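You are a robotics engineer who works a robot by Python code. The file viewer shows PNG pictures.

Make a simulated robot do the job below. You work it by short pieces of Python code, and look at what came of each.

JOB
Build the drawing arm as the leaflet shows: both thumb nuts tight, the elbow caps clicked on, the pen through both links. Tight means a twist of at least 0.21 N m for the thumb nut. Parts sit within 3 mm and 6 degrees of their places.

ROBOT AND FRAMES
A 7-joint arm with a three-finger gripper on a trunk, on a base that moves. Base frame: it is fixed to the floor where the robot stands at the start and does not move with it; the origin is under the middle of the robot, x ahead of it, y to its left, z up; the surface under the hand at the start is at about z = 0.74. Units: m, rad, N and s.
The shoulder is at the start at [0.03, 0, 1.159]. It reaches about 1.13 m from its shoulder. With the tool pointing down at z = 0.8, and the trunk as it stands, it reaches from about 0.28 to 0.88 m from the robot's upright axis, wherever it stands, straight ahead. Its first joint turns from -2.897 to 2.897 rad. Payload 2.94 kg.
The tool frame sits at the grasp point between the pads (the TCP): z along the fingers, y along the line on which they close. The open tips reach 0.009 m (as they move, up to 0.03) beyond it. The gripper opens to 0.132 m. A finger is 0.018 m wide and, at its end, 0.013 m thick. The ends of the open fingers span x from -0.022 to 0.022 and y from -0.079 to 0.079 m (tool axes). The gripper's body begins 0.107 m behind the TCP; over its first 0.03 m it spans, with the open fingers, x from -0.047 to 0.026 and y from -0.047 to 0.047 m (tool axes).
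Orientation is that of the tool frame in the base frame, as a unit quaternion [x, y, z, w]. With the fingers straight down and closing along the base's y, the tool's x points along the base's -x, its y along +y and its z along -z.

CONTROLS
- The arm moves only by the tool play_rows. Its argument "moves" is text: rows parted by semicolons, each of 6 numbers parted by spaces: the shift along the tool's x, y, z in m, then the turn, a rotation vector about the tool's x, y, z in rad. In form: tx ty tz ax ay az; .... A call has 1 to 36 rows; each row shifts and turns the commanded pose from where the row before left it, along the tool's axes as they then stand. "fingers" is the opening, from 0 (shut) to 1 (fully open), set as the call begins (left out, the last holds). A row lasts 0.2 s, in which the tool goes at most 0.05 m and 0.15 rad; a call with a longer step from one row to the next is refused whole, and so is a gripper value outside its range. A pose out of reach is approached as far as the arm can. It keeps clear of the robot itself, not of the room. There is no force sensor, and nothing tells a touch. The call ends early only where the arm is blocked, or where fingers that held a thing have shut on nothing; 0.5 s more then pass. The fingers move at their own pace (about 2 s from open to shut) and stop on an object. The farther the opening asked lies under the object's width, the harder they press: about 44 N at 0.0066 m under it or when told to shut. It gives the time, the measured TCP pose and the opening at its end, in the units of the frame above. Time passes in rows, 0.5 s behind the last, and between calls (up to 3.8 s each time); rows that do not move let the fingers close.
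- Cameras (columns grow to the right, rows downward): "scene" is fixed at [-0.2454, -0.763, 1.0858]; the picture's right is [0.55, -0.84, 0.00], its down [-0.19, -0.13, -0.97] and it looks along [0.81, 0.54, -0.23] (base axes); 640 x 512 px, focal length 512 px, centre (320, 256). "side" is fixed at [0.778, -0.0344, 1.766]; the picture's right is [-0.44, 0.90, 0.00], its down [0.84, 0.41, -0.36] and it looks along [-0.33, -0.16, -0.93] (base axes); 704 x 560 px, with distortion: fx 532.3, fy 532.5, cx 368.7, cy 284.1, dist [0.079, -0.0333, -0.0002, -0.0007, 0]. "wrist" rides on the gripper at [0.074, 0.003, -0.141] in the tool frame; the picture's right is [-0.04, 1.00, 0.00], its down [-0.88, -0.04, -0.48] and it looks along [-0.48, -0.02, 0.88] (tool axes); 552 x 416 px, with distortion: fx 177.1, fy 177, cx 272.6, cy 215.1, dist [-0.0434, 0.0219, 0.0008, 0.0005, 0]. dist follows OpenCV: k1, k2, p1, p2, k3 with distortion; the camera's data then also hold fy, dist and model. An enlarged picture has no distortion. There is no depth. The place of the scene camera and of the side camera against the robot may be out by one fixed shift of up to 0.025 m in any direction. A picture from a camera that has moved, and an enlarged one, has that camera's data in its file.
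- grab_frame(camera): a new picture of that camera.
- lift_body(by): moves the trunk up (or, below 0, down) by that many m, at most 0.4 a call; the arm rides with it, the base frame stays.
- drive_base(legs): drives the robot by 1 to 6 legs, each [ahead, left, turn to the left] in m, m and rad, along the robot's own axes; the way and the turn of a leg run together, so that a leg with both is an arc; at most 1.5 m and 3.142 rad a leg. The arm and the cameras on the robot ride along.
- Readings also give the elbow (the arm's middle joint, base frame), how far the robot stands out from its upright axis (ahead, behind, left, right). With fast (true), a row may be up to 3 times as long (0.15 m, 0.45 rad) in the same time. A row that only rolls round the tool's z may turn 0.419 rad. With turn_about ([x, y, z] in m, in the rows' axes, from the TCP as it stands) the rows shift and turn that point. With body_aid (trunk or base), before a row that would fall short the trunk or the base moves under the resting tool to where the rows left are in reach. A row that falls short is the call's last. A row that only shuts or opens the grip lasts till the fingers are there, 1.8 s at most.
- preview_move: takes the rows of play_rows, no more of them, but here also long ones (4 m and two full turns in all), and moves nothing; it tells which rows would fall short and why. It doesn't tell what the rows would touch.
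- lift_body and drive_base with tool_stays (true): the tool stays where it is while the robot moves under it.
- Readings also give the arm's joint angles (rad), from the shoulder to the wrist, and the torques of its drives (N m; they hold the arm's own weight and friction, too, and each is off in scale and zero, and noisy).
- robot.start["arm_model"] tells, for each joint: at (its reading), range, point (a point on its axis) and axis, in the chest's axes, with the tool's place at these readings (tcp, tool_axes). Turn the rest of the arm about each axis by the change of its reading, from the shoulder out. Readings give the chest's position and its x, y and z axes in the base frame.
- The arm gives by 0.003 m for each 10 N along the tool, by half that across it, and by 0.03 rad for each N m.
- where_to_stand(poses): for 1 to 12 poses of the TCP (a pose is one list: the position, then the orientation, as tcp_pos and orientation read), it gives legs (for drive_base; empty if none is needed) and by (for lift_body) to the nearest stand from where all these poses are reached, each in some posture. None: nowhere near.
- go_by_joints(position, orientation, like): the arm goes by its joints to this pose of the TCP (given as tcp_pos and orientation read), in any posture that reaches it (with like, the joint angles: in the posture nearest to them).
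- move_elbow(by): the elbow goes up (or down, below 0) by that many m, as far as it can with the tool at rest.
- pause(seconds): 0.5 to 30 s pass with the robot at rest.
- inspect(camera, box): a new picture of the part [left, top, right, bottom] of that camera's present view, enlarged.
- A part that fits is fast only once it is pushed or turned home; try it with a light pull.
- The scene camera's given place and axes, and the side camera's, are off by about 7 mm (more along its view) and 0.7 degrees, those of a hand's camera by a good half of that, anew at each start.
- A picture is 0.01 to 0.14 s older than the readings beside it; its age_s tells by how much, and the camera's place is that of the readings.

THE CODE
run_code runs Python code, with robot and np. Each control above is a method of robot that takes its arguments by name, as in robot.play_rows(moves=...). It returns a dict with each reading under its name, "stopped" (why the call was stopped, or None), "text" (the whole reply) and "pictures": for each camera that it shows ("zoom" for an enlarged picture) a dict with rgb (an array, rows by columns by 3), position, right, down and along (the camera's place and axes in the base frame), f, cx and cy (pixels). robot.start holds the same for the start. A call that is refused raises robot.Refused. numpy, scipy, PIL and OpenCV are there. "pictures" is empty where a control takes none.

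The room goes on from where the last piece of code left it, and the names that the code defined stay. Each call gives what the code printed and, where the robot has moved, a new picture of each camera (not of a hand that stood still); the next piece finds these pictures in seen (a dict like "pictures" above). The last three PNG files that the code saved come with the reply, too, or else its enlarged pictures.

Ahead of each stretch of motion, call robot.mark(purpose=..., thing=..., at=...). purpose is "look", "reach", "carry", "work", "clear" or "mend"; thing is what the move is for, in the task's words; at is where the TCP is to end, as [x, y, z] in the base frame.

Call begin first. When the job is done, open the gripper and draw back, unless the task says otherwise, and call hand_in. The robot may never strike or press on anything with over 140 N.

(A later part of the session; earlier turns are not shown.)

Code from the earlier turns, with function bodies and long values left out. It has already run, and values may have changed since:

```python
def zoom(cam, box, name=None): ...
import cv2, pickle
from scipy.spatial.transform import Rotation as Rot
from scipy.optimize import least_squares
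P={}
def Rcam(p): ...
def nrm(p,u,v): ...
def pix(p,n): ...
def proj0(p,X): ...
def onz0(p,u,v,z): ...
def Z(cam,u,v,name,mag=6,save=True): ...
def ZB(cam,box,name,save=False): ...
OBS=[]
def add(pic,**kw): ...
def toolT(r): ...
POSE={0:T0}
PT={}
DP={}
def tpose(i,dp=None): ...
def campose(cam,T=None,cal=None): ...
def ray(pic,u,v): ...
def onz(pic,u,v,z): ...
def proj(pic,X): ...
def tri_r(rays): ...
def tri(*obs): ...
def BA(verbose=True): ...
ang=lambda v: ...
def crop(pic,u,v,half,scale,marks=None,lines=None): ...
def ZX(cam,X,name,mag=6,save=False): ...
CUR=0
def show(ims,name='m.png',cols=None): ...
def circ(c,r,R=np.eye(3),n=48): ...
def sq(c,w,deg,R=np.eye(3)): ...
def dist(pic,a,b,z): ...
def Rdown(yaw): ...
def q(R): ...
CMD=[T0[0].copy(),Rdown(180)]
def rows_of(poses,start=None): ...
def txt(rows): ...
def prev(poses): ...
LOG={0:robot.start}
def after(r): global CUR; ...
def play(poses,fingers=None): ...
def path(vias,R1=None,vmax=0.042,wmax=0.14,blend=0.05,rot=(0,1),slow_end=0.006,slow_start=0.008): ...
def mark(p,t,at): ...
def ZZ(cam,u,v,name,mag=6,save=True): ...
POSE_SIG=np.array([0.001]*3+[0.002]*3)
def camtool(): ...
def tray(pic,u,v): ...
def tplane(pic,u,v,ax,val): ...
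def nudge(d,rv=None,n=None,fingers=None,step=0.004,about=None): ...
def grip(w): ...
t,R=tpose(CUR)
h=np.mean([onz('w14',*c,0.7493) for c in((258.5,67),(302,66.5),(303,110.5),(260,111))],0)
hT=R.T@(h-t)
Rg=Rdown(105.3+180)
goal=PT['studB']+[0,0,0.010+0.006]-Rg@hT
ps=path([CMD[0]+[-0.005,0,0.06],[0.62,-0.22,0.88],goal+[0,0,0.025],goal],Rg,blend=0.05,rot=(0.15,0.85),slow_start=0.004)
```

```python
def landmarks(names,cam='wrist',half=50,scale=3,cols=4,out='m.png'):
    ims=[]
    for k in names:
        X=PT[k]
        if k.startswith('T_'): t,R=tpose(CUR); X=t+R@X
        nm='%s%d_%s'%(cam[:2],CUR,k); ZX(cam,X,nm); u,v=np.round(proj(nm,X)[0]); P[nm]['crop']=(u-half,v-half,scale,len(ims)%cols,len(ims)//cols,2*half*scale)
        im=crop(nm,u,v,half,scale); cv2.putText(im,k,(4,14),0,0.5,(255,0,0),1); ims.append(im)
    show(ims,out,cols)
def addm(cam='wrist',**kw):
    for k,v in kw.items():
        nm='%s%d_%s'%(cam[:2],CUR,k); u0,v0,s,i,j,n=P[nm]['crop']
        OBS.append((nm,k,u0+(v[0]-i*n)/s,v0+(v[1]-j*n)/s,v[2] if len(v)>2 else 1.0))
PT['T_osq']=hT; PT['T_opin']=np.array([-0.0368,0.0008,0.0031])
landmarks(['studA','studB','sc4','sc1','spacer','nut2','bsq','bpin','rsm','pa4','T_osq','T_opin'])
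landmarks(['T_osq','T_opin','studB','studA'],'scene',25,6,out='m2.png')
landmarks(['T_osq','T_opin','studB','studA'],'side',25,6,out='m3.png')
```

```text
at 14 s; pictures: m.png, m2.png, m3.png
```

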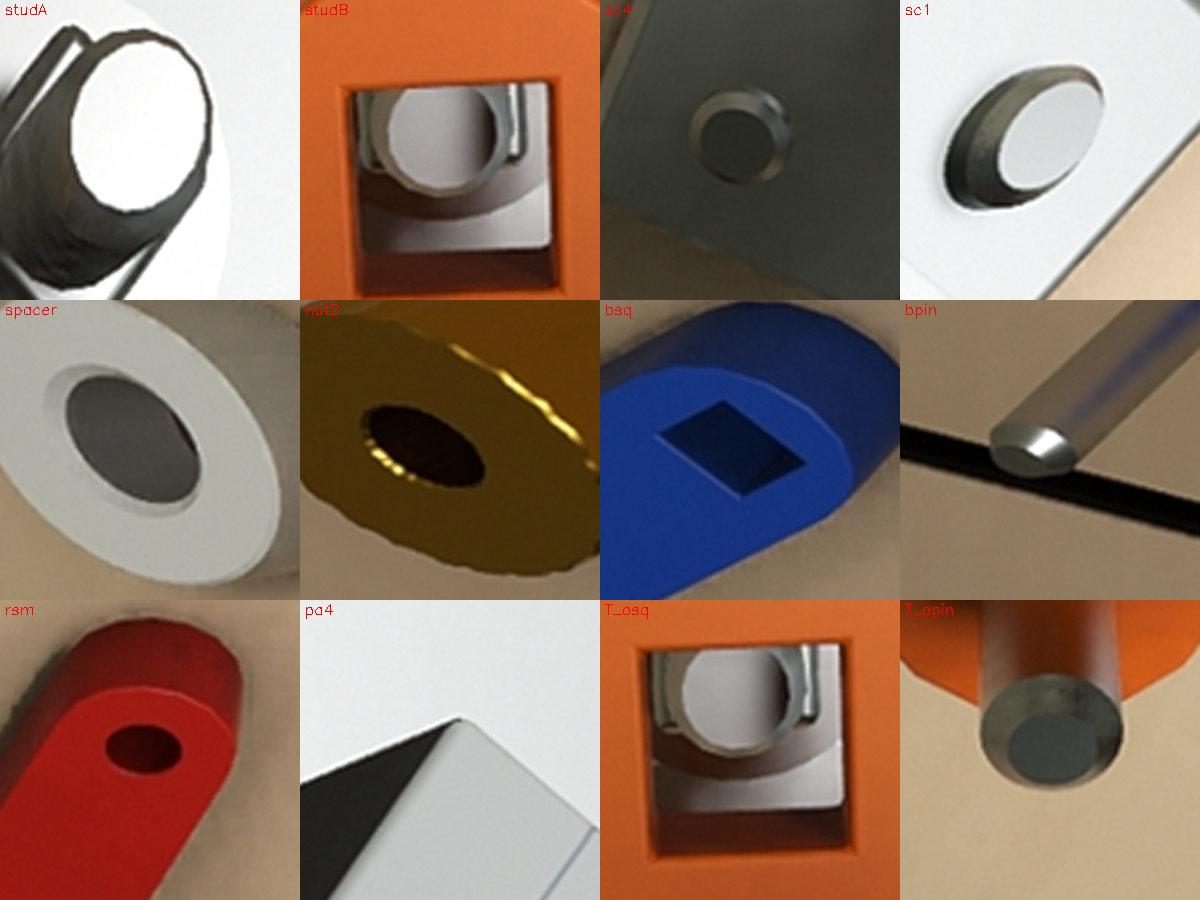

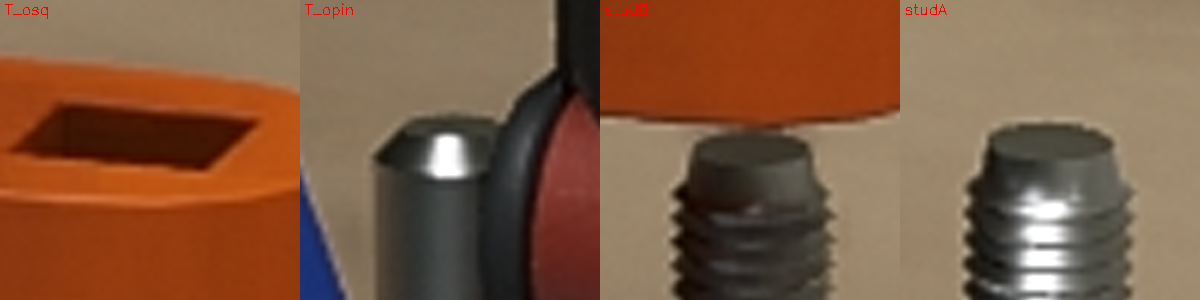

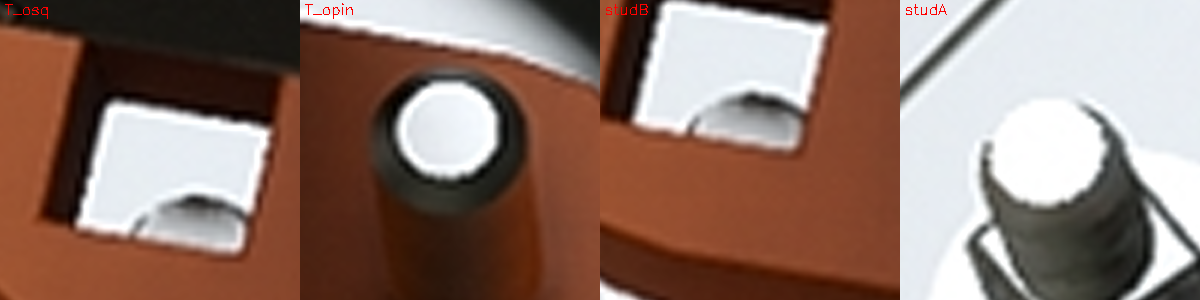

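```python
addm(studA=(139,126),studB=(442,135),sc4=(737,144),sc1=(1051,136),spacer=(121,440),nut2=(423,446),bsq=(732,449),bpin=(1026,459),rsm=(143,749),pa4=(462,718),T_osq=(749,750),T_opin=(1052,747))
addm('scene',T_osq=(134,136),T_opin=(447,125),studB=(750,146),studA=(1051,143))
addm('side',T_osq=(161,147),T_opin=(448,129),studA=(1049,151))
add('w14',T_osq=(280.9,88.9),T_opin=(292,371.5))
BA(False)
t,R=tpose(CUR)
for k in('T_osq','T_opin'): print(k,PT[k],t+R@PT[k])
print('studB',PT['studB'],'off',(PT['studB']-t-R@PT['T_osq'])*1e3,'angle',ang(R@(PT['T_opin']-PT['T_osq'])),'tilt',R[:,2])
ct=camtool(); print(t,POSE[CUR][0],ct[0])
```

```text
rms 0.4193870542650802 cost 30.296772252146027
scene [-0.0016  0.0006 -0.0002 -0.0183  0.0042  0.0012]
side [-0.0008  0.0001  0.0027 -0.0008 -0.003   0.0012]
wrist [-0.0044  0.0026  0.0019  0.0031  0.0029 -0.001 ]
shift [-0.0074  0.0038 -0.0123]
pose 0 [-0.     -0.0002 -0.0003 -0.0007  0.0003 -0.0004]
pose 1 [ 0.0002 -0.001  -0.0007  0.0005 -0.     -0.0001]
pose 2 [ 0.      0.0008  0.0013 -0.0009  0.0006  0.0012]
pose 4 [-0.  0. -0. -0. -0.  0.]
pose 5 [-0.0001  0.0003 -0.0001 -0.0002  0.0008 -0.0001]
T_osq [0.0339 0.0006 0.0211] [ 0.4949 -0.2903  0.8264]
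T_opin [-0.036   0.0008  0.0015] [ 0.4764 -0.2229  0.8461]
studB [ 0.4954 -0.2899  0.8118] off [  0.5042   0.3934 -14.5646] angle 105.3978877205173 tilt [-0.0036 -0.0006 -1.    ]
[ 0.4867 -0.2574  0.8476] [ 0.4868 -0.2577  0.8477] [ 0.4857 -0.2552  0.8481]
at 14 s; pictures: none, as the robot has not moved
```

```python
r=nudge([0.0005,0.0004,-0.016],n=4)
landmarks(['studA','studB','sc4','sc1','spacer','nut2','bsq','T_osq'])
ZX('scene',PT['studB'],'c10',6,True);
```

```text
#6 t=15.3 tcp [ 0.4885 -0.2586  0.8326] err mm [ 1.3 -2.2 -1.2] rot err [-0.0004  0.0028 -0.0004] w 0.0241 stopped None
   q [0.513, 0.323, 0.728, 1.587, -0.003, 0.499, -2.347] tau [-0.1, -26.55, -22.36, -8.44, -0.1, 0.27, 0.08] chest [0.005, -0.001, 1.1579]
at 15 s; pictures: scene, wrist, side, m.png, c10.png
```

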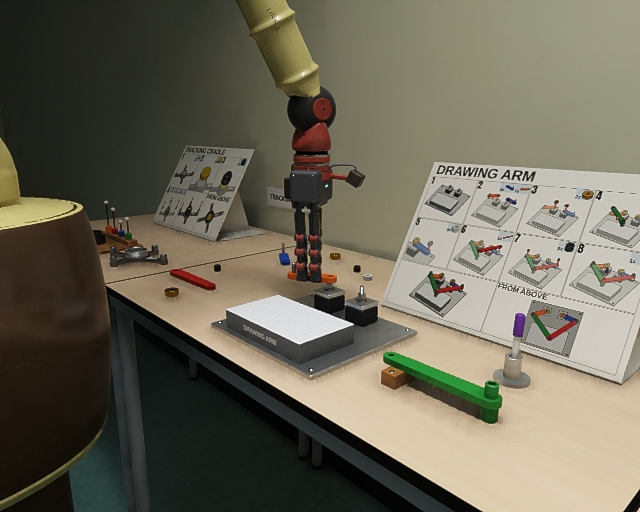

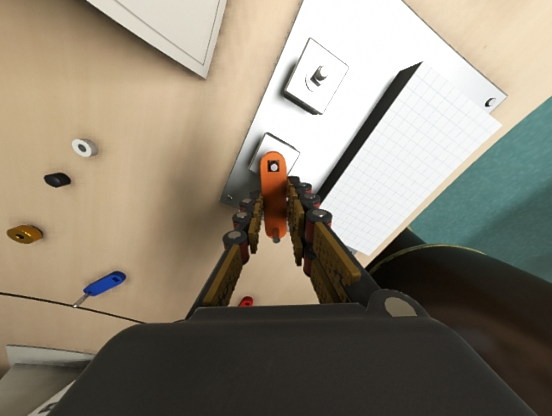

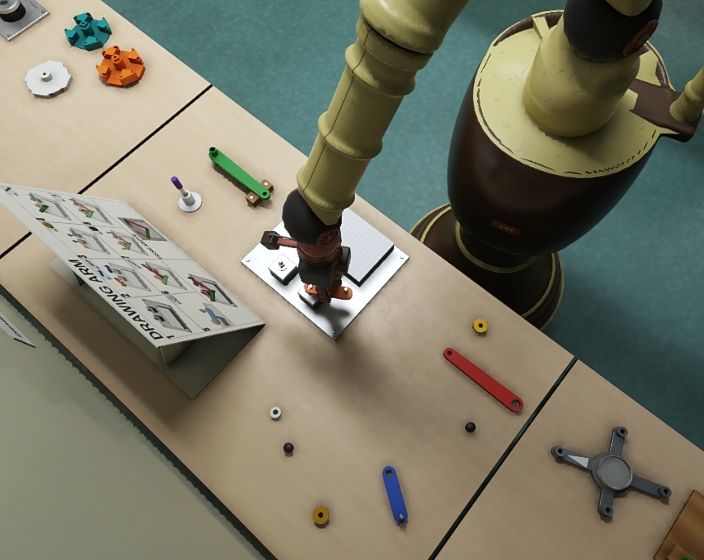

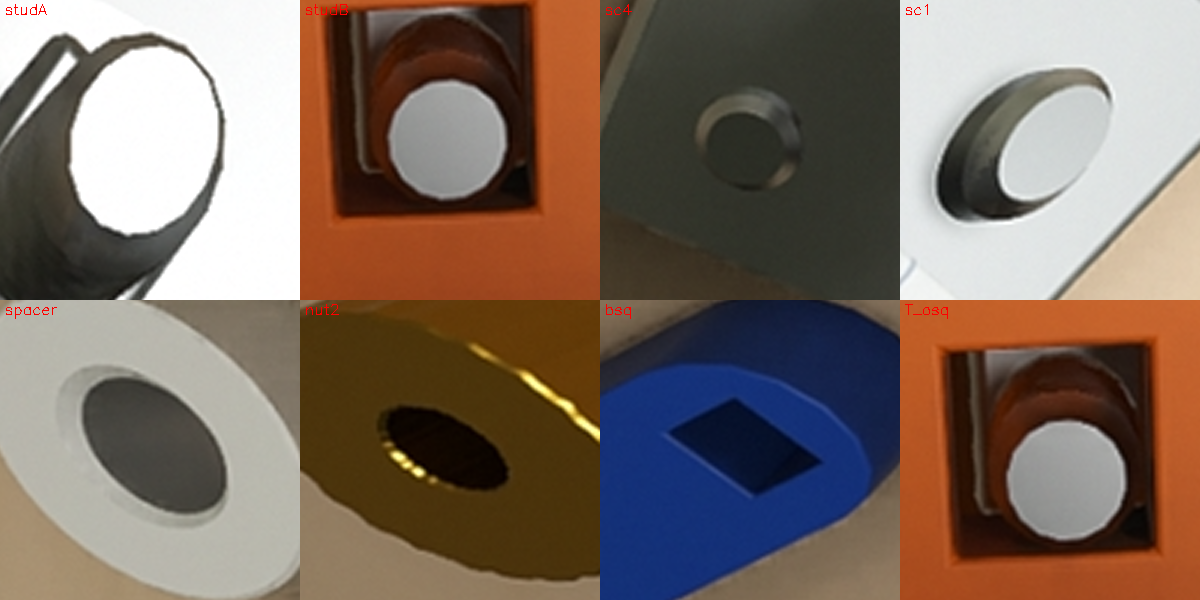

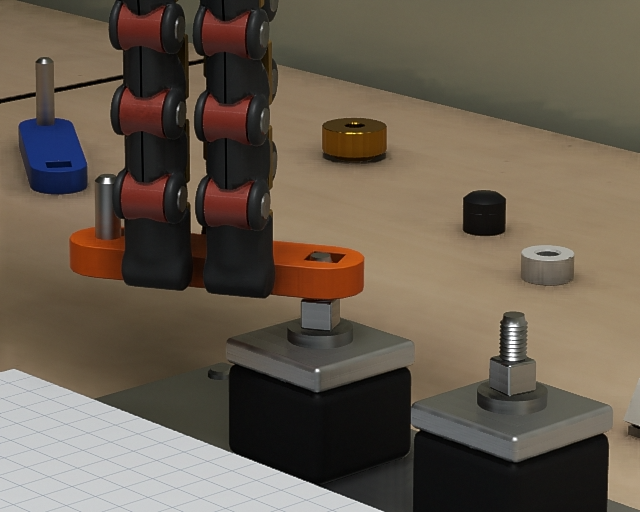

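```python
addm(studA=(145,140),studB=(448,140),sc4=(743,146),sc1=(1055,143),spacer=(141,446),nut2=(443,448),bsq=(744,448),T_osq=(1052,450))
add('c10',T_osq=(324.5,257),T_opin=(105,177))
def fixpose(i=None):
    i=CUR if i is None else i
    ob=[o for o in OBS if P[o[0]]['pose']==i and (P[o[0]]['cam']=='wrist')!=o[1].startswith('T_')]
    def res(x):
        DP[i]=x; t,R=tpose(i)
        return np.concatenate([(proj(o[0],t+R@PT[o[1]] if o[1].startswith('T_') else PT[o[1]])[0]-o[2:4])/o[4] for o in ob]+[x/POSE_SIG])
    s=least_squares(res,np.zeros(6),x_scale=0.001); print('pose fix',s.x,'res',np.round(res(s.x)[:-6],1)); return tpose(i)
t,R=fixpose()
print('off',(PT['studB']-t-R@PT['T_osq'])*1e3,'angle',ang(R@(PT['T_opin']-PT['T_osq'])),'tilt',R[:,2])
ct=camtool(); print(t,POSE[CUR][0],ct[0])
```

```text
pose fix [-0.0004  0.0004 -0.0002 -0.0009 -0.001  -0.0001] res [ 0.  -1.  -1.   0.6  0.6  0.3 -0.1 -0.1  0.3 -0.7 -0.3  0.1 -0.1  0.1  0.6 -0.   2.4 -0.9]
off [-0.926   1.2291  0.585 ] angle 105.42650878274046 tilt [-0.0018 -0.0013 -1.    ]
[ 0.4881 -0.2582  0.8324] [ 0.4885 -0.2586  0.8326] [ 0.487  -0.2558  0.8338]
at 15 s; pictures: none, as the robot has not moved
```

```python
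r=nudge([-0.0008,0.0011,-0.0015],n=2)
landmarks(['studA','studB','sc4','sc1','spacer','nut2','bsq','T_osq'])
ZX('scene',PT['studB'],'c11',6,True);
```

```text
#7 t=16.1 tcp [ 0.4879 -0.2566  0.8299] err mm [ 1.5 -1.3 -2.4] rot err [-0.0004  0.0028 -0.0004] w 0.0241 stopped None
   q [0.511, 0.326, 0.73, 1.587, -0.003, 0.496, -2.346] tau [0.46, -26.78, -22.4, -8.34, 0.06, 0.29, 0.03] chest [0.0051, -0.001, 1.1579]
at 16 s; pictures: scene, wrist, side, m.png, c11.png
```

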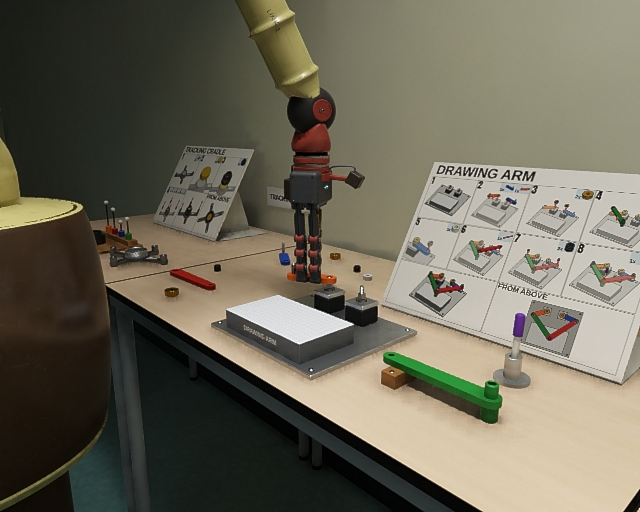

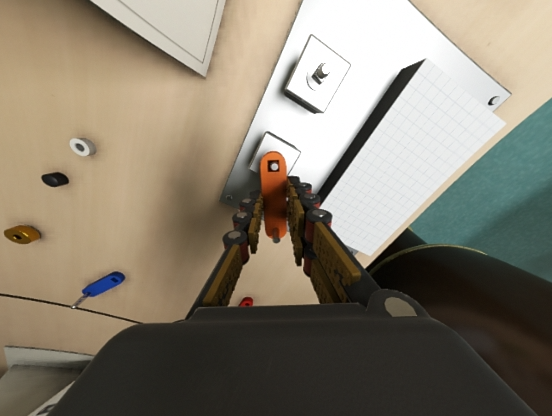

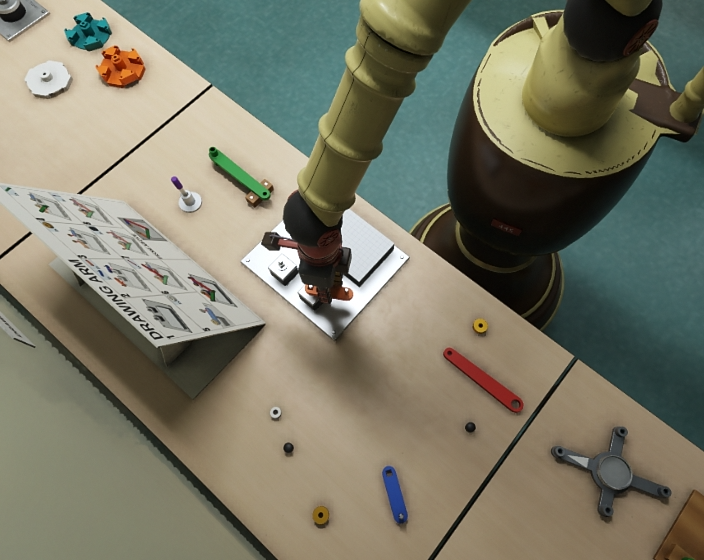

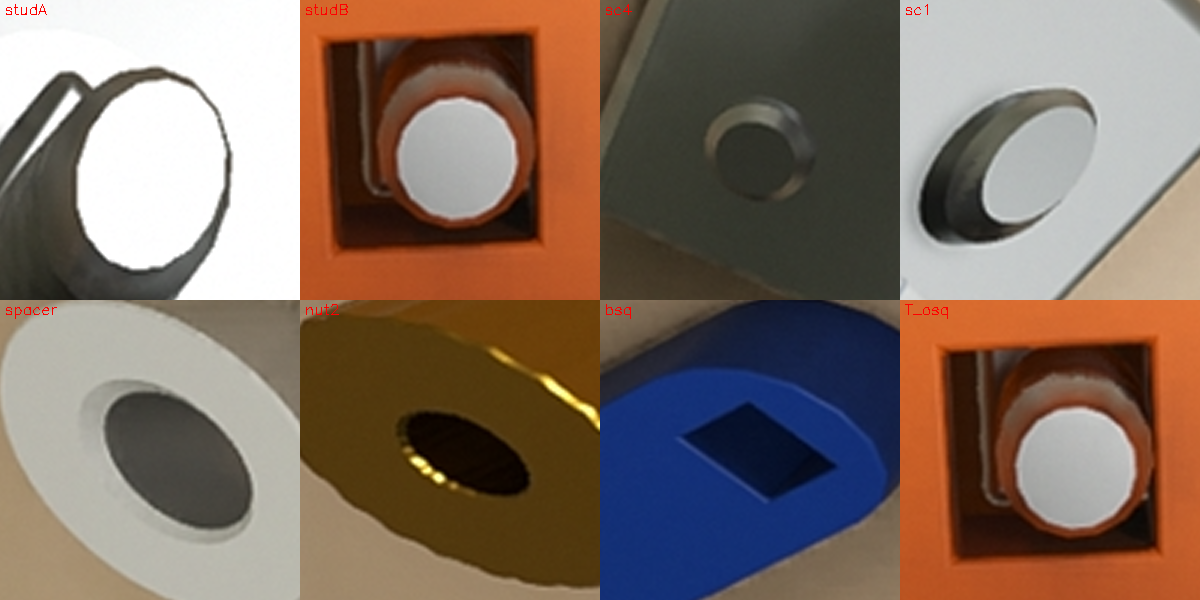

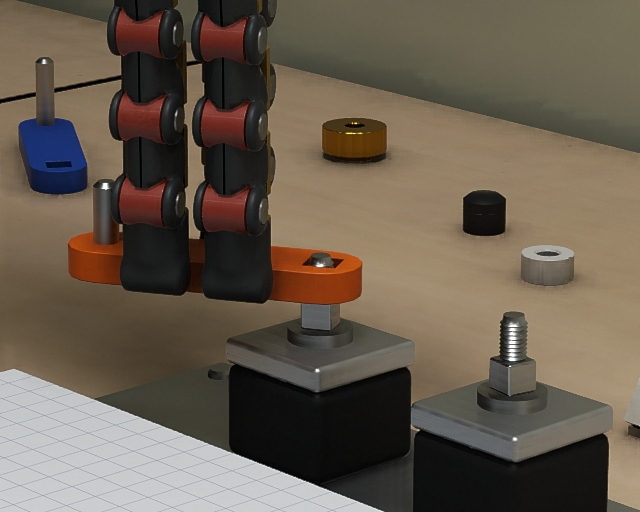

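```python
def steps(ds,fingers=None):
    p=CMD[0].copy(); ps=[]
    for d in ds: p=p+np.array(d)*1e-3; ps.append((p,CMD[1]))
    return play(ps,fingers)
r=steps([[-1.3,0.05,0],[0,0,-1.5],[0,0,-2]])
landmarks(['studA','studB','sc4','sc1','spacer','nut2','bsq','T_osq'])
ZX('scene',PT['studB'],'c11',6,True);
```

```text
#8 t=16.9 tcp [ 0.4861 -0.2568  0.8266] err mm [ 1.  -1.6 -2.2] rot err [-0.002   0.004   0.0024] w 0.0241 stopped None
   q [0.513, 0.328, 0.735, 1.587, -0.003, 0.487, -2.349] tau [1.51, -26.08, -21.43, -7.19, -0.05, 0.97, 0.11] chest [0.0054, -0.001, 1.1579]
at 17 s; pictures: scene, wrist, side, m.png, c11.png
```

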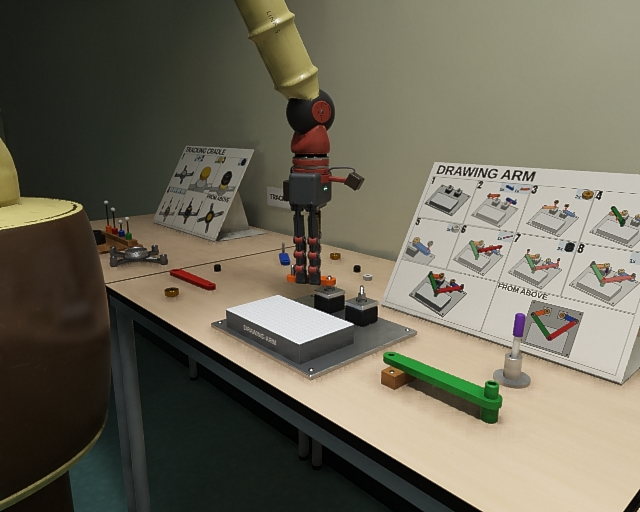

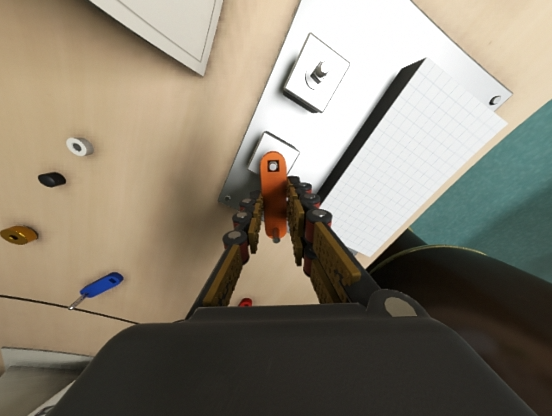

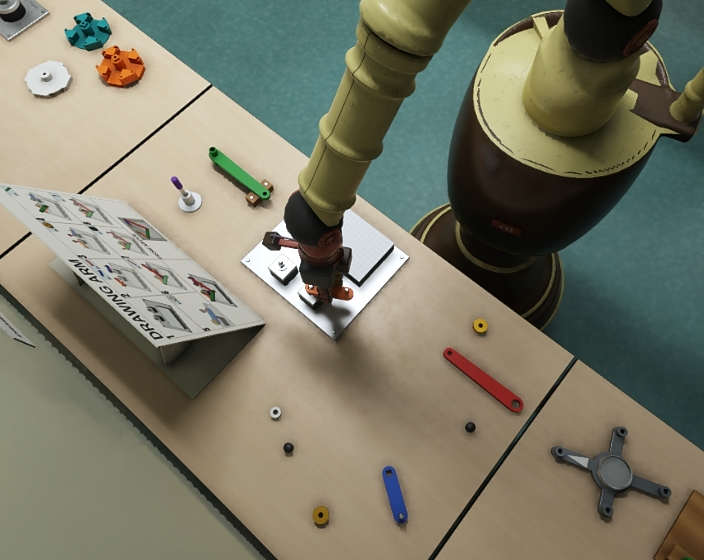

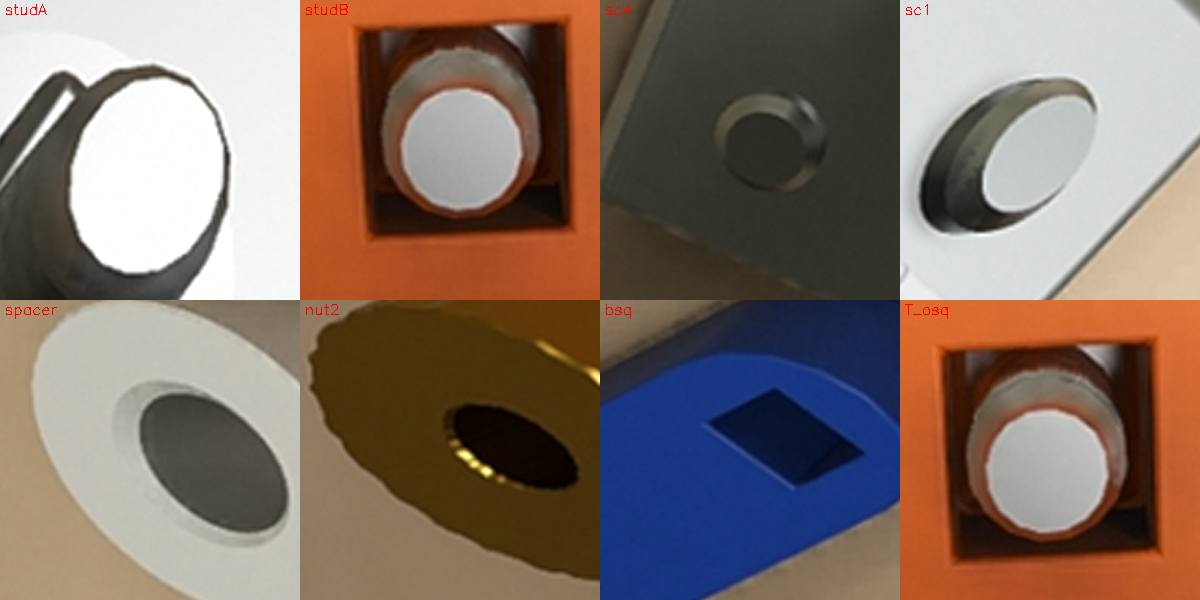

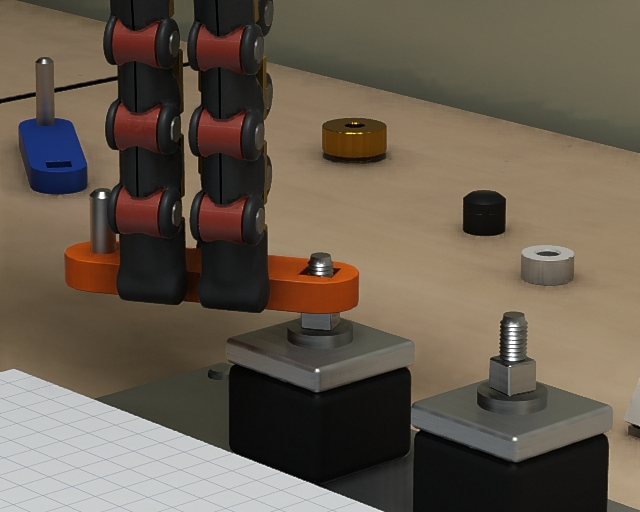

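```python
AM=robot.start['arm_model']
def fk(qv):
    Rr=np.eye(3); tt=np.zeros(3); ax=[];pt=[]
    for a,p,q0,q1 in zip(AM['axis'],AM['point'],AM['at'],qv):
        a=np.array(a)/np.linalg.norm(a); p=np.array(p); ax.append(Rr@a); pt.append(Rr@p+tt)
        Q=Rot.from_rotvec(a*(q1-q0)).as_matrix(); tt=tt+Rr@(p-Q@p); Rr=Rr@Q
    return Rr@np.array(AM['tcp'])+tt,np.array(ax),np.array(pt)
def force(i0,i1=None,off=(0,0,-0.03)):
    """force (N) and twist about z that the arm puts on the thing, against the free reading i0"""
    i1=CUR if i1 is None else i1
    tcp,ax,pt=fk(LOG[i1]['joint angles']); J=np.c_[np.cross(ax,tcp+off-pt),ax[:,2]]
    dt=np.array(LOG[i1]['joint torques'])-LOG[i0]['joint torques']; w=1/np.array([.35,.35,.3,.25,.08,.08,.04])
    return np.round(np.linalg.lstsq(J*w[:,None],dt*w,rcond=None)[0],2)
print(force(7))
mark('work','orange crank',CMD[0]+[0.0003,0,-0.0085])
r=steps([[0.3,0.05,-3],[0,0,-3],[0,0,-2.5]])
print(force(7))
ZX('scene',PT['studB'],'c11',6,True);
```

```text
[-2.68 -0.28  0.5  -0.09]
#9 t=17.7 tcp [ 0.4866 -0.2568  0.8189] err mm [ 1.2 -1.6 -1.4] rot err [-0.0044  0.0008  0.0012] w 0.0241 stopped None
   q [0.513, 0.34, 0.74, 1.581, -0.007, 0.473, -2.344] tau [0.23, -23.15, -18.95, -5.95, 0.02, 0.94, 0.12] chest [0.0048, -0.0006, 1.158]
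[-1.87  0.85 -5.19 -0.07]
at 18 s; pictures: scene, wrist, side, c11.png
```

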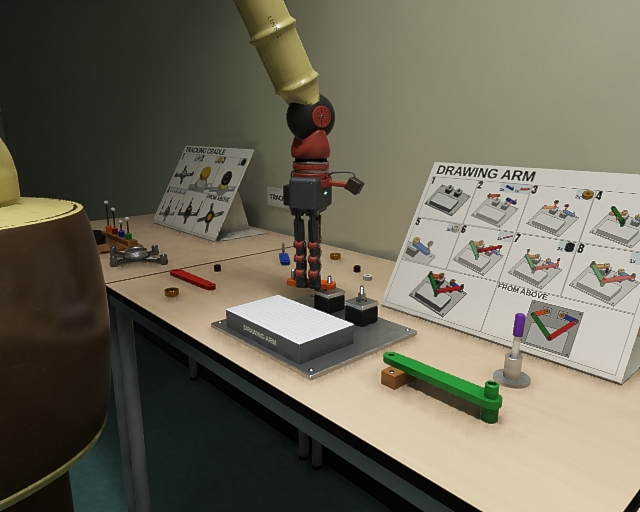

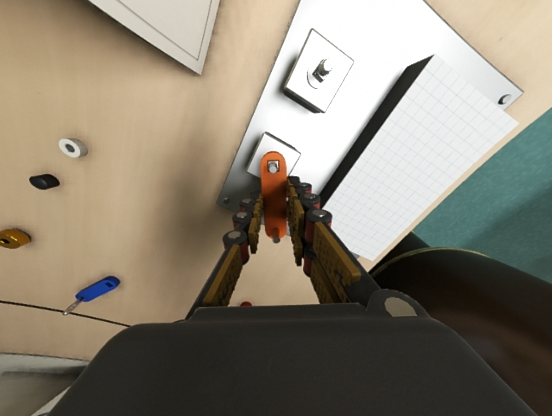

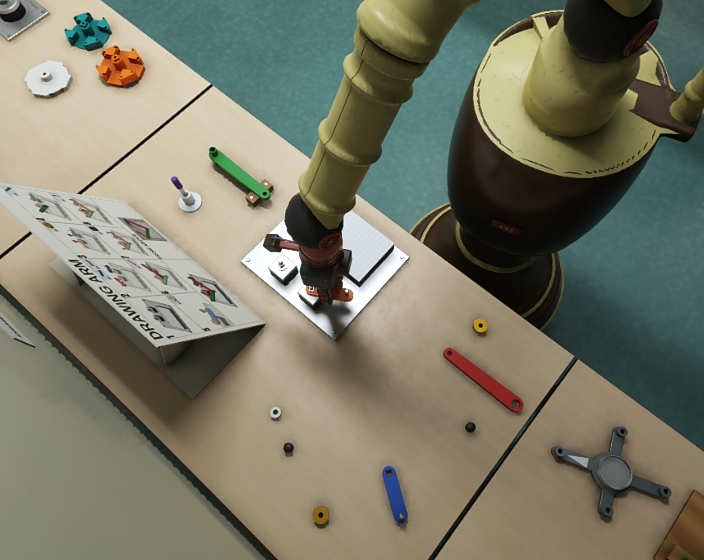

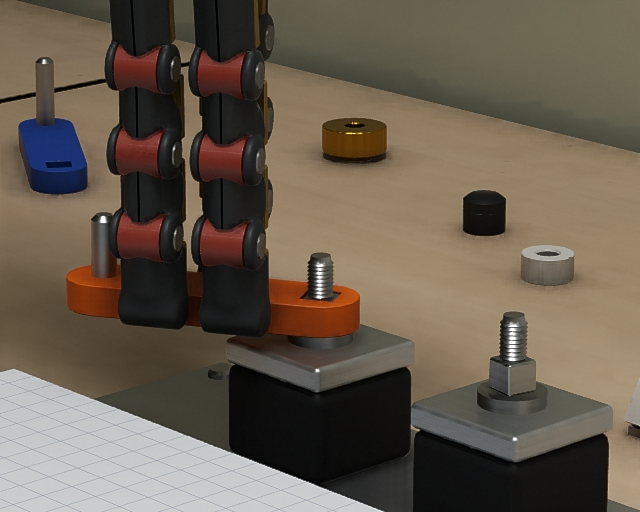

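```python
mark('clear','orange crank',CMD[0]+[0,0,0.05])
grip(0.044)
bc=(PT['bsq']+PT['bpin'])/2; by=ang(PT['bsq']-PT['bpin']); print(bc,by)
goal=np.r_[bc[:2],0.80]
mark('reach','blue crank',np.r_[bc[:2],0.771])
ps=path([CMD[0]+[0,0,0.07],np.r_[bc[:2],0.86],goal],Rdown(by),blend=0.05,rot=(0.12,0.85),slow_start=0.006); print(len(ps))
r=play(ps)
landmarks(['bsq','bpin','cap1','cap2','spacer','nut2','rsm','rbig'])
ZX('scene',PT['studB'],'c11',6,True);
```

```text
#10 t=18.7 tcp [ 0.4854 -0.2565  0.8173] err mm [-0.  -1.3 -3. ] rot err [ 0.0024  0.0032 -0.0004] w 0.0438 stopped None
   q [0.515, 0.361, 0.71, 1.6, -0.002, 0.469, -2.353] tau [0.41, -26.08, -22.22, -8.49, 0.06, 0.43, 0.03] chest [0.0049, -0.001, 1.1579]
[0.7538 0.0071 0.7643] -138.51059213860114
15
#11 t=22.8 tcp [0.7529 0.0063 0.7972] err mm [-0.9 -0.8 -2.8] rot err [-0.0021  0.0056  0.0035] w 0.0442 stopped None
   q [-0.007, 0.838, 0.459, 1.044, 0.002, 0.798, -0.723] tau [0.72, -37.85, -25.8, -10.92, 0.11, 0.36, 0.03] chest [0.0083, -0.0002, 1.1578]
at 23 s; pictures: scene, wrist, side, m.png, c11.png
```

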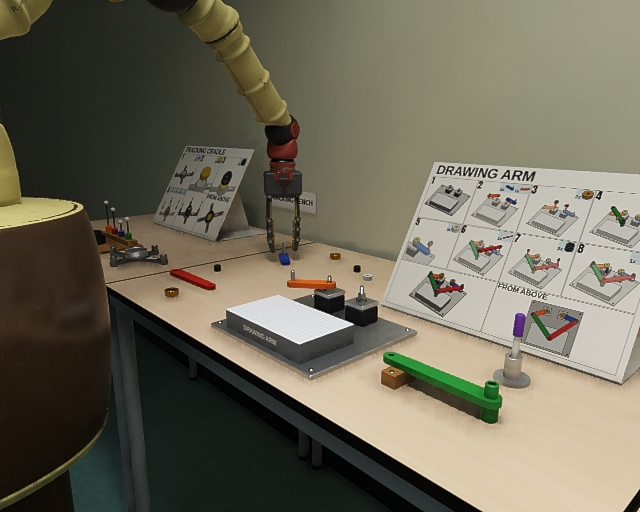

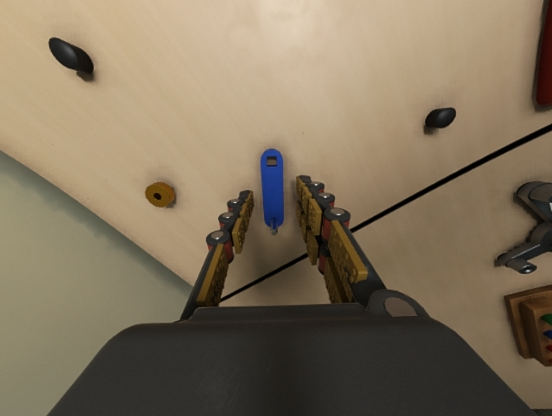

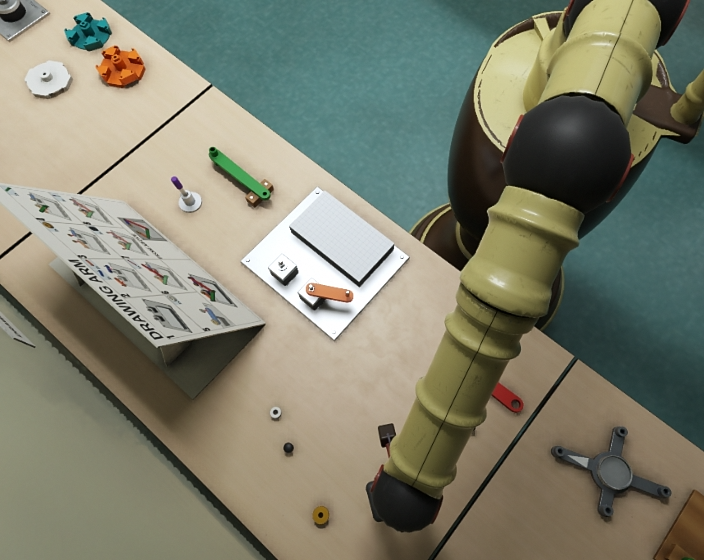

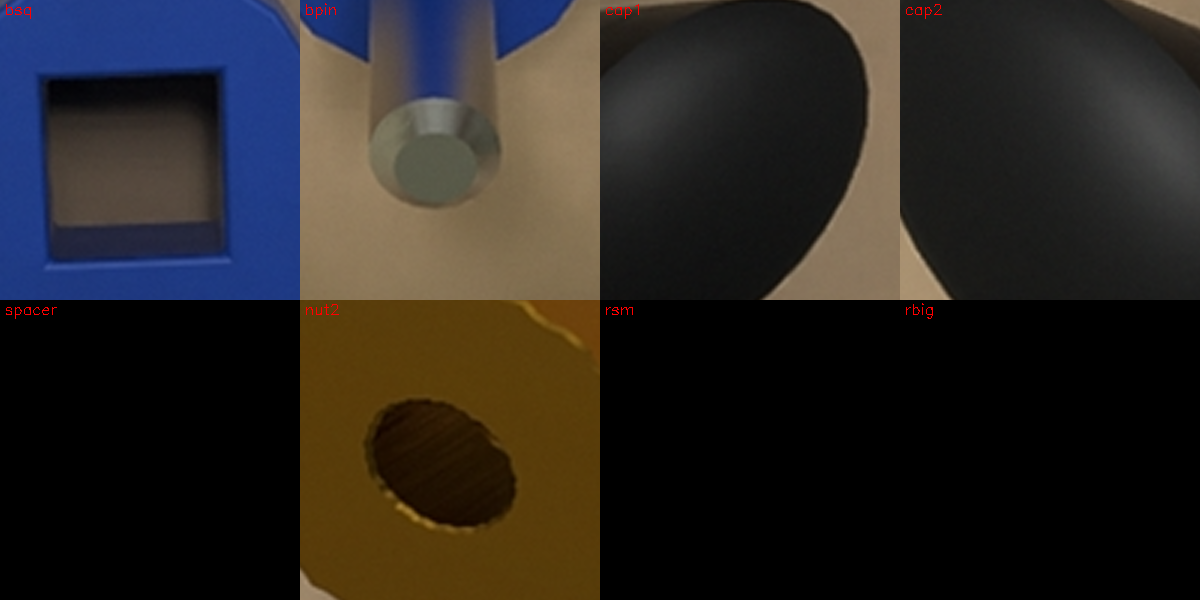

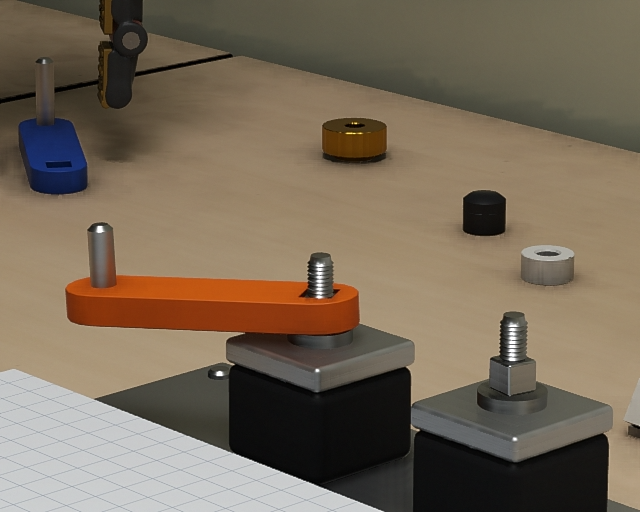

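```python
addm(bsq=(136,167),bpin=(434,168),nut2=(440,465)); add('c11',T_s3_45=(131,39,2))
t,R=fixpose()
d=np.r_[bc[:2],0.7395+0.029+0.0025]-t-R@np.array([0,0.0008,0]); print(d)
nudge(d,step=0.008)
r=grip(0)
ZX('scene',CMD[0],'c12',6,True);ZZ('wrist',272,198,'w16',3.8);
```

```text
pose fix [-0.0013  0.0001 -0.0002 -0.0006 -0.0003  0.    ] res [-0.2  0.4  0.6 -0.5 -0.3 -0.1  0.3  0.1]
[ 0.0028  0.0002 -0.026 ]
#12 t=24.1 tcp [0.7551 0.0045 0.7715] err mm [-1.6 -2.8 -2.5] rot err [-0.0021  0.0056  0.0035] w 0.0442 stopped None
   q [-0.005, 0.885, 0.461, 1.016, 0.002, 0.778, -0.723] tau [0.43, -37.86, -26.25, -11.35, 0.01, 0.49, 0.07] chest [0.0084, -0.0002, 1.1578]
#13 t=25.4 tcp [0.7548 0.0045 0.7716] err mm [-1.9 -2.8 -2.4] rot err [-0.0021  0.0056  0.0035] w 0.0237 stopped None
   q [-0.005, 0.883, 0.463, 1.019, 0.002, 0.775, -0.724] tau [0.46, -38.4, -26.03, -11.1, -0.02, 0.37, 0.07] chest [0.0084, -0.0002, 1.1578]
at 25 s; pictures: scene, wrist, side, c12.png, w16.png
```

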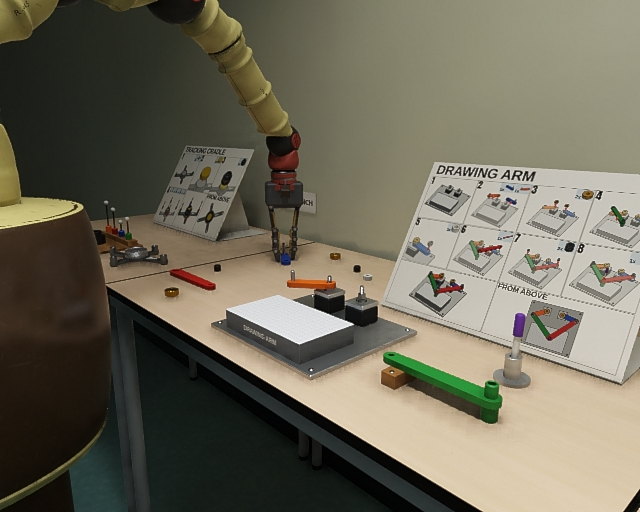

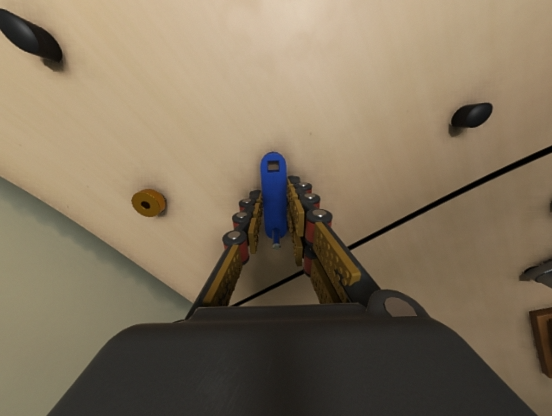

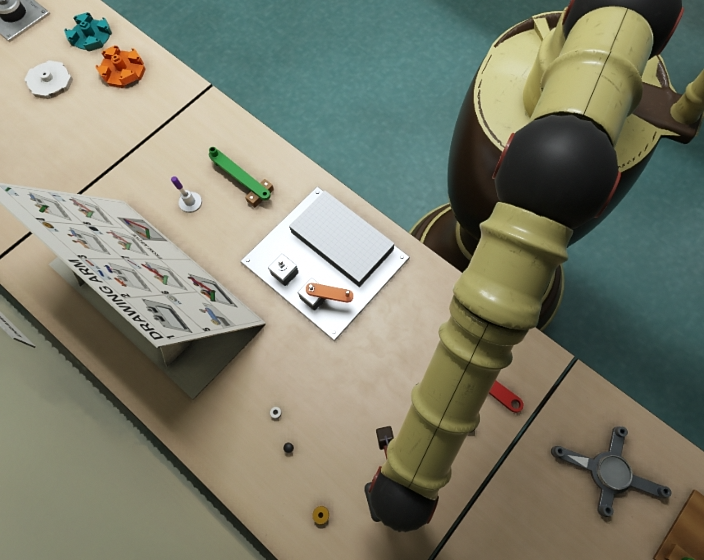

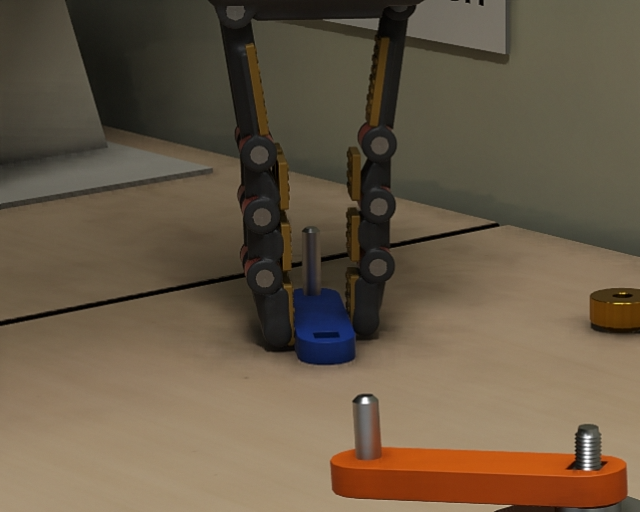

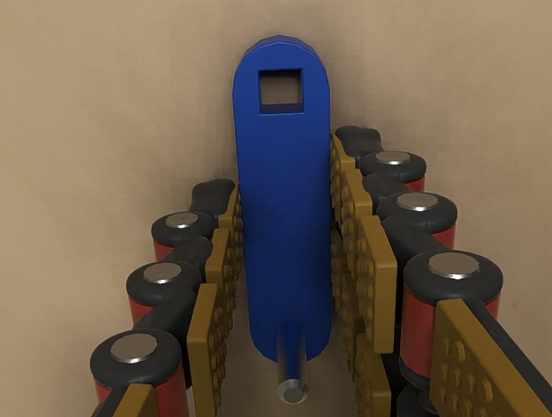

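```python
PT['T_bsq']=np.mean([tplane('w16',*c,2,0.0215) for c in((258.5,70),(302.5,69),(303.5,113),(260,114))],0); PT['T_bpin']=tplane('w16',293,395,2,0.0215-0.029); print(PT['T_bsq'],PT['T_bpin'])
Rg=Rdown(-114.1+180); BIAS=np.array([0.0005,-0.0013,-0.002])
goal=PT['studA']+[0,0,0.010+0.004]-Rg@PT['T_bsq']-BIAS
ps=path([CMD[0]+[0,0,0.07],[0.53,-0.25,0.90],goal+[0,0,0.035],goal],Rg,blend=0.06,rot=(0.06,0.88),slow_start=0.004,slow_end=0.003,wmax=0.145); print(len(ps))
prev(ps)
mark('carry','blue crank',goal-[0,0,0.027])
r=play(ps)
landmarks(['studA','studB','sc3','sc1','sc2','ghole','T_bsq','T_bpin'])
ZX('scene',PT['studA'],'c13',6,True);ZX('side',PT['studA'],'s13',6,True);
```

```text
[0.0331 0.0007 0.0215] [-0.0368  0.0008 -0.0075]
25
every row is in reach
#14 t=31.4 tcp [ 0.4601 -0.3971  0.8488] err mm [-0.4 -1.2 -0.5] rot err [0.0034 0.0022 0.002 ] w 0.0237 stopped None
   q [0.747, 0.436, 0.628, 1.466, 0.0, 0.611, 1.241] tau [0.22, -28.87, -24.2, -10.1, -0.04, 0.38, 0.09] chest [0.0057, -0.0033, 1.1565]
at 31 s; pictures: scene, wrist, side, m.png, c13.png, s13.png
```

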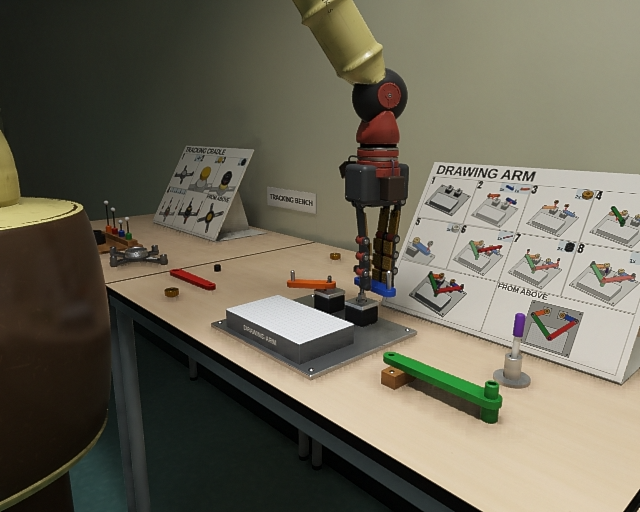

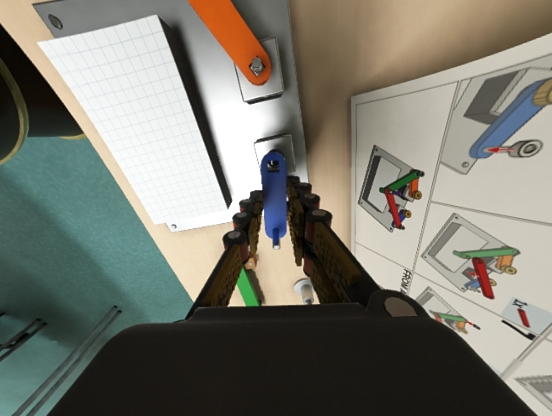

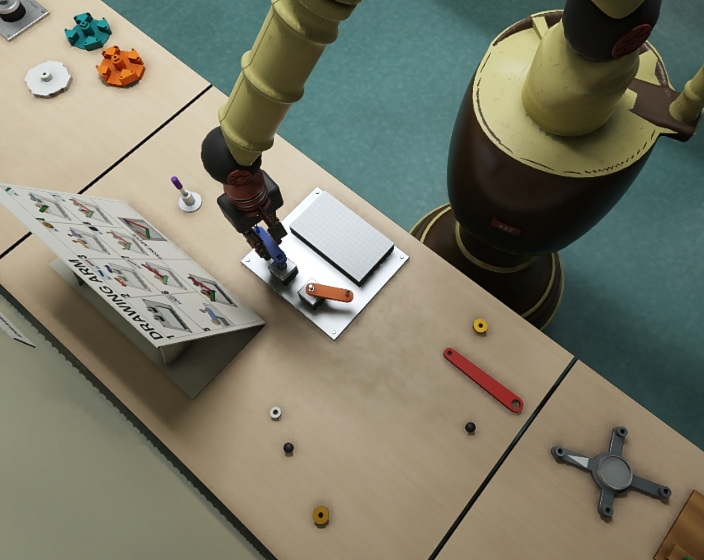

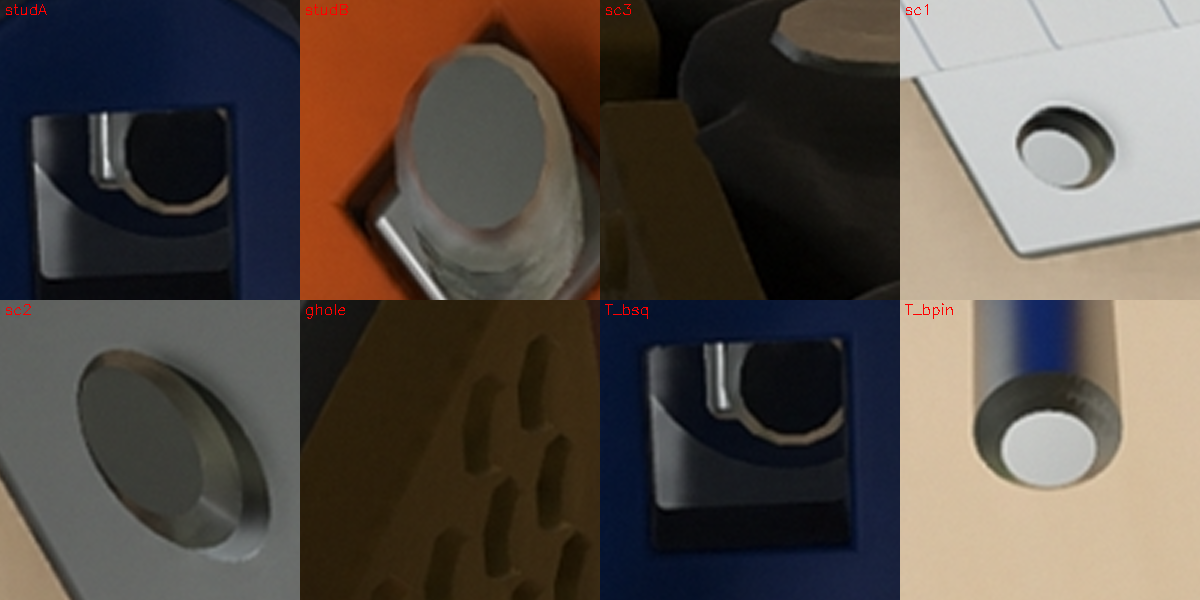

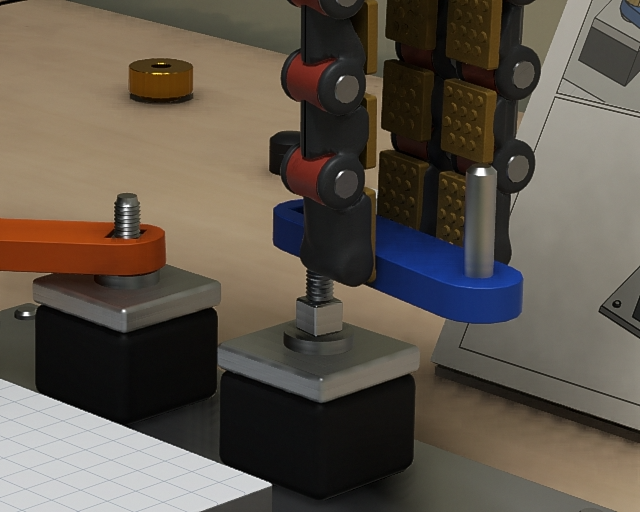

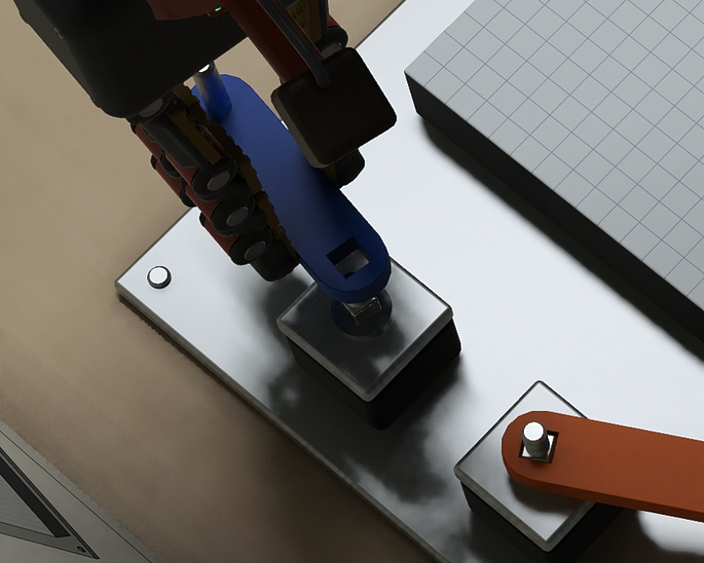

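```python
addm(studA=(177,150,1.5),studB=(479,142),sc1=(1055,157),sc2=(141,440),T_bsq=(750,447),T_bpin=(1049,448))
add('c13',T_bpin=(482,168));add('s13',T_bsq=(349,258))
BA(False)
t,R=tpose(CUR)
for k in('T_bsq','T_bpin','T_osq'): print(k,PT[k],t+R@PT[k])
print('studA',PT['studA'],'off',(PT['studA']-t-R@PT['T_bsq'])*1e3,'angle',ang(R@(PT['T_bpin']-PT['T_bsq'])),'tilt',R[:,2])
ct=camtool(); print(t,POSE[CUR][0],ct[0])
```

```text
rms 0.4230126471414897 cost 35.8258265588257
scene [-0.0019  0.0006 -0.0008 -0.0181  0.0046  0.0015]
side [-0.0011  0.0004  0.0024 -0.0001 -0.0027  0.0018]
wrist [-0.0049  0.0024  0.0018  0.003   0.003  -0.0003]
shift [-0.0064  0.0038 -0.0123]
pose 0 [ 0.0005 -0.0001 -0.     -0.0008  0.0001 -0.0004]
pose 1 [ 0.0004 -0.0012 -0.0006  0.0006 -0.0002 -0.0001]
pose 2 [ 0.0003  0.0007  0.0014 -0.0009  0.0005  0.0012]
pose 4 [-0.  0.  0.  0.  0. -0.]
pose 5 [ 0.0001  0.0001  0.0002  0.0002  0.0009 -0.0001]
pose 6 [-0.0002  0.0002  0.0001 -0.0005 -0.0008 -0.    ]
pose 11 [-0.0007  0.0002  0.     -0.0004 -0.0002  0.    ]
pose 14 [-0.0004  0.     -0.0008 -0.0008 -0.0012 -0.0001]
T_bsq [0.0333 0.0003 0.022 ] [ 0.4734 -0.3668  0.8261]
T_bpin [-0.037   0.0004 -0.0069] [ 0.445  -0.4311  0.8549]
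T_osq [0.034  0.0002 0.0213] [ 0.4737 -0.366   0.8269]
studA [ 0.4757 -0.3675  0.812 ] off [  2.2907  -0.7162 -14.0809] angle -113.85851249748757 tilt [-0.001   0.0026 -1.    ]
[ 0.4597 -0.3971  0.848 ] [ 0.4601 -0.3971  0.8488] [ 0.4583 -0.395   0.8491]
at 31 s; pictures: none, as the robot has not moved
```

```python
r=steps([[2.2,-0.7,-1],[0,0,-3],[0,0,-4],[0,0,-4],[0,0,-3]])
print(force(14))
landmarks(['studA','studB','sc1','T_bsq'])
```

```text
#15 t=32.7 tcp [ 0.464  -0.3984  0.8334] err mm [ 1.3 -1.8 -0.9] rot err [0.0034 0.0022 0.002 ] w 0.0237 stopped None
   q [0.744, 0.464, 0.634, 1.449, 0.002, 0.593, 1.244] tau [0.38, -30.61, -23.76, -9.42, 0.09, 0.21, 0.02] chest [0.0058, -0.0034, 1.1565]
[0.32 0.34 0.46 0.05]
at 33 s; pictures: scene, wrist, side, m.png
```

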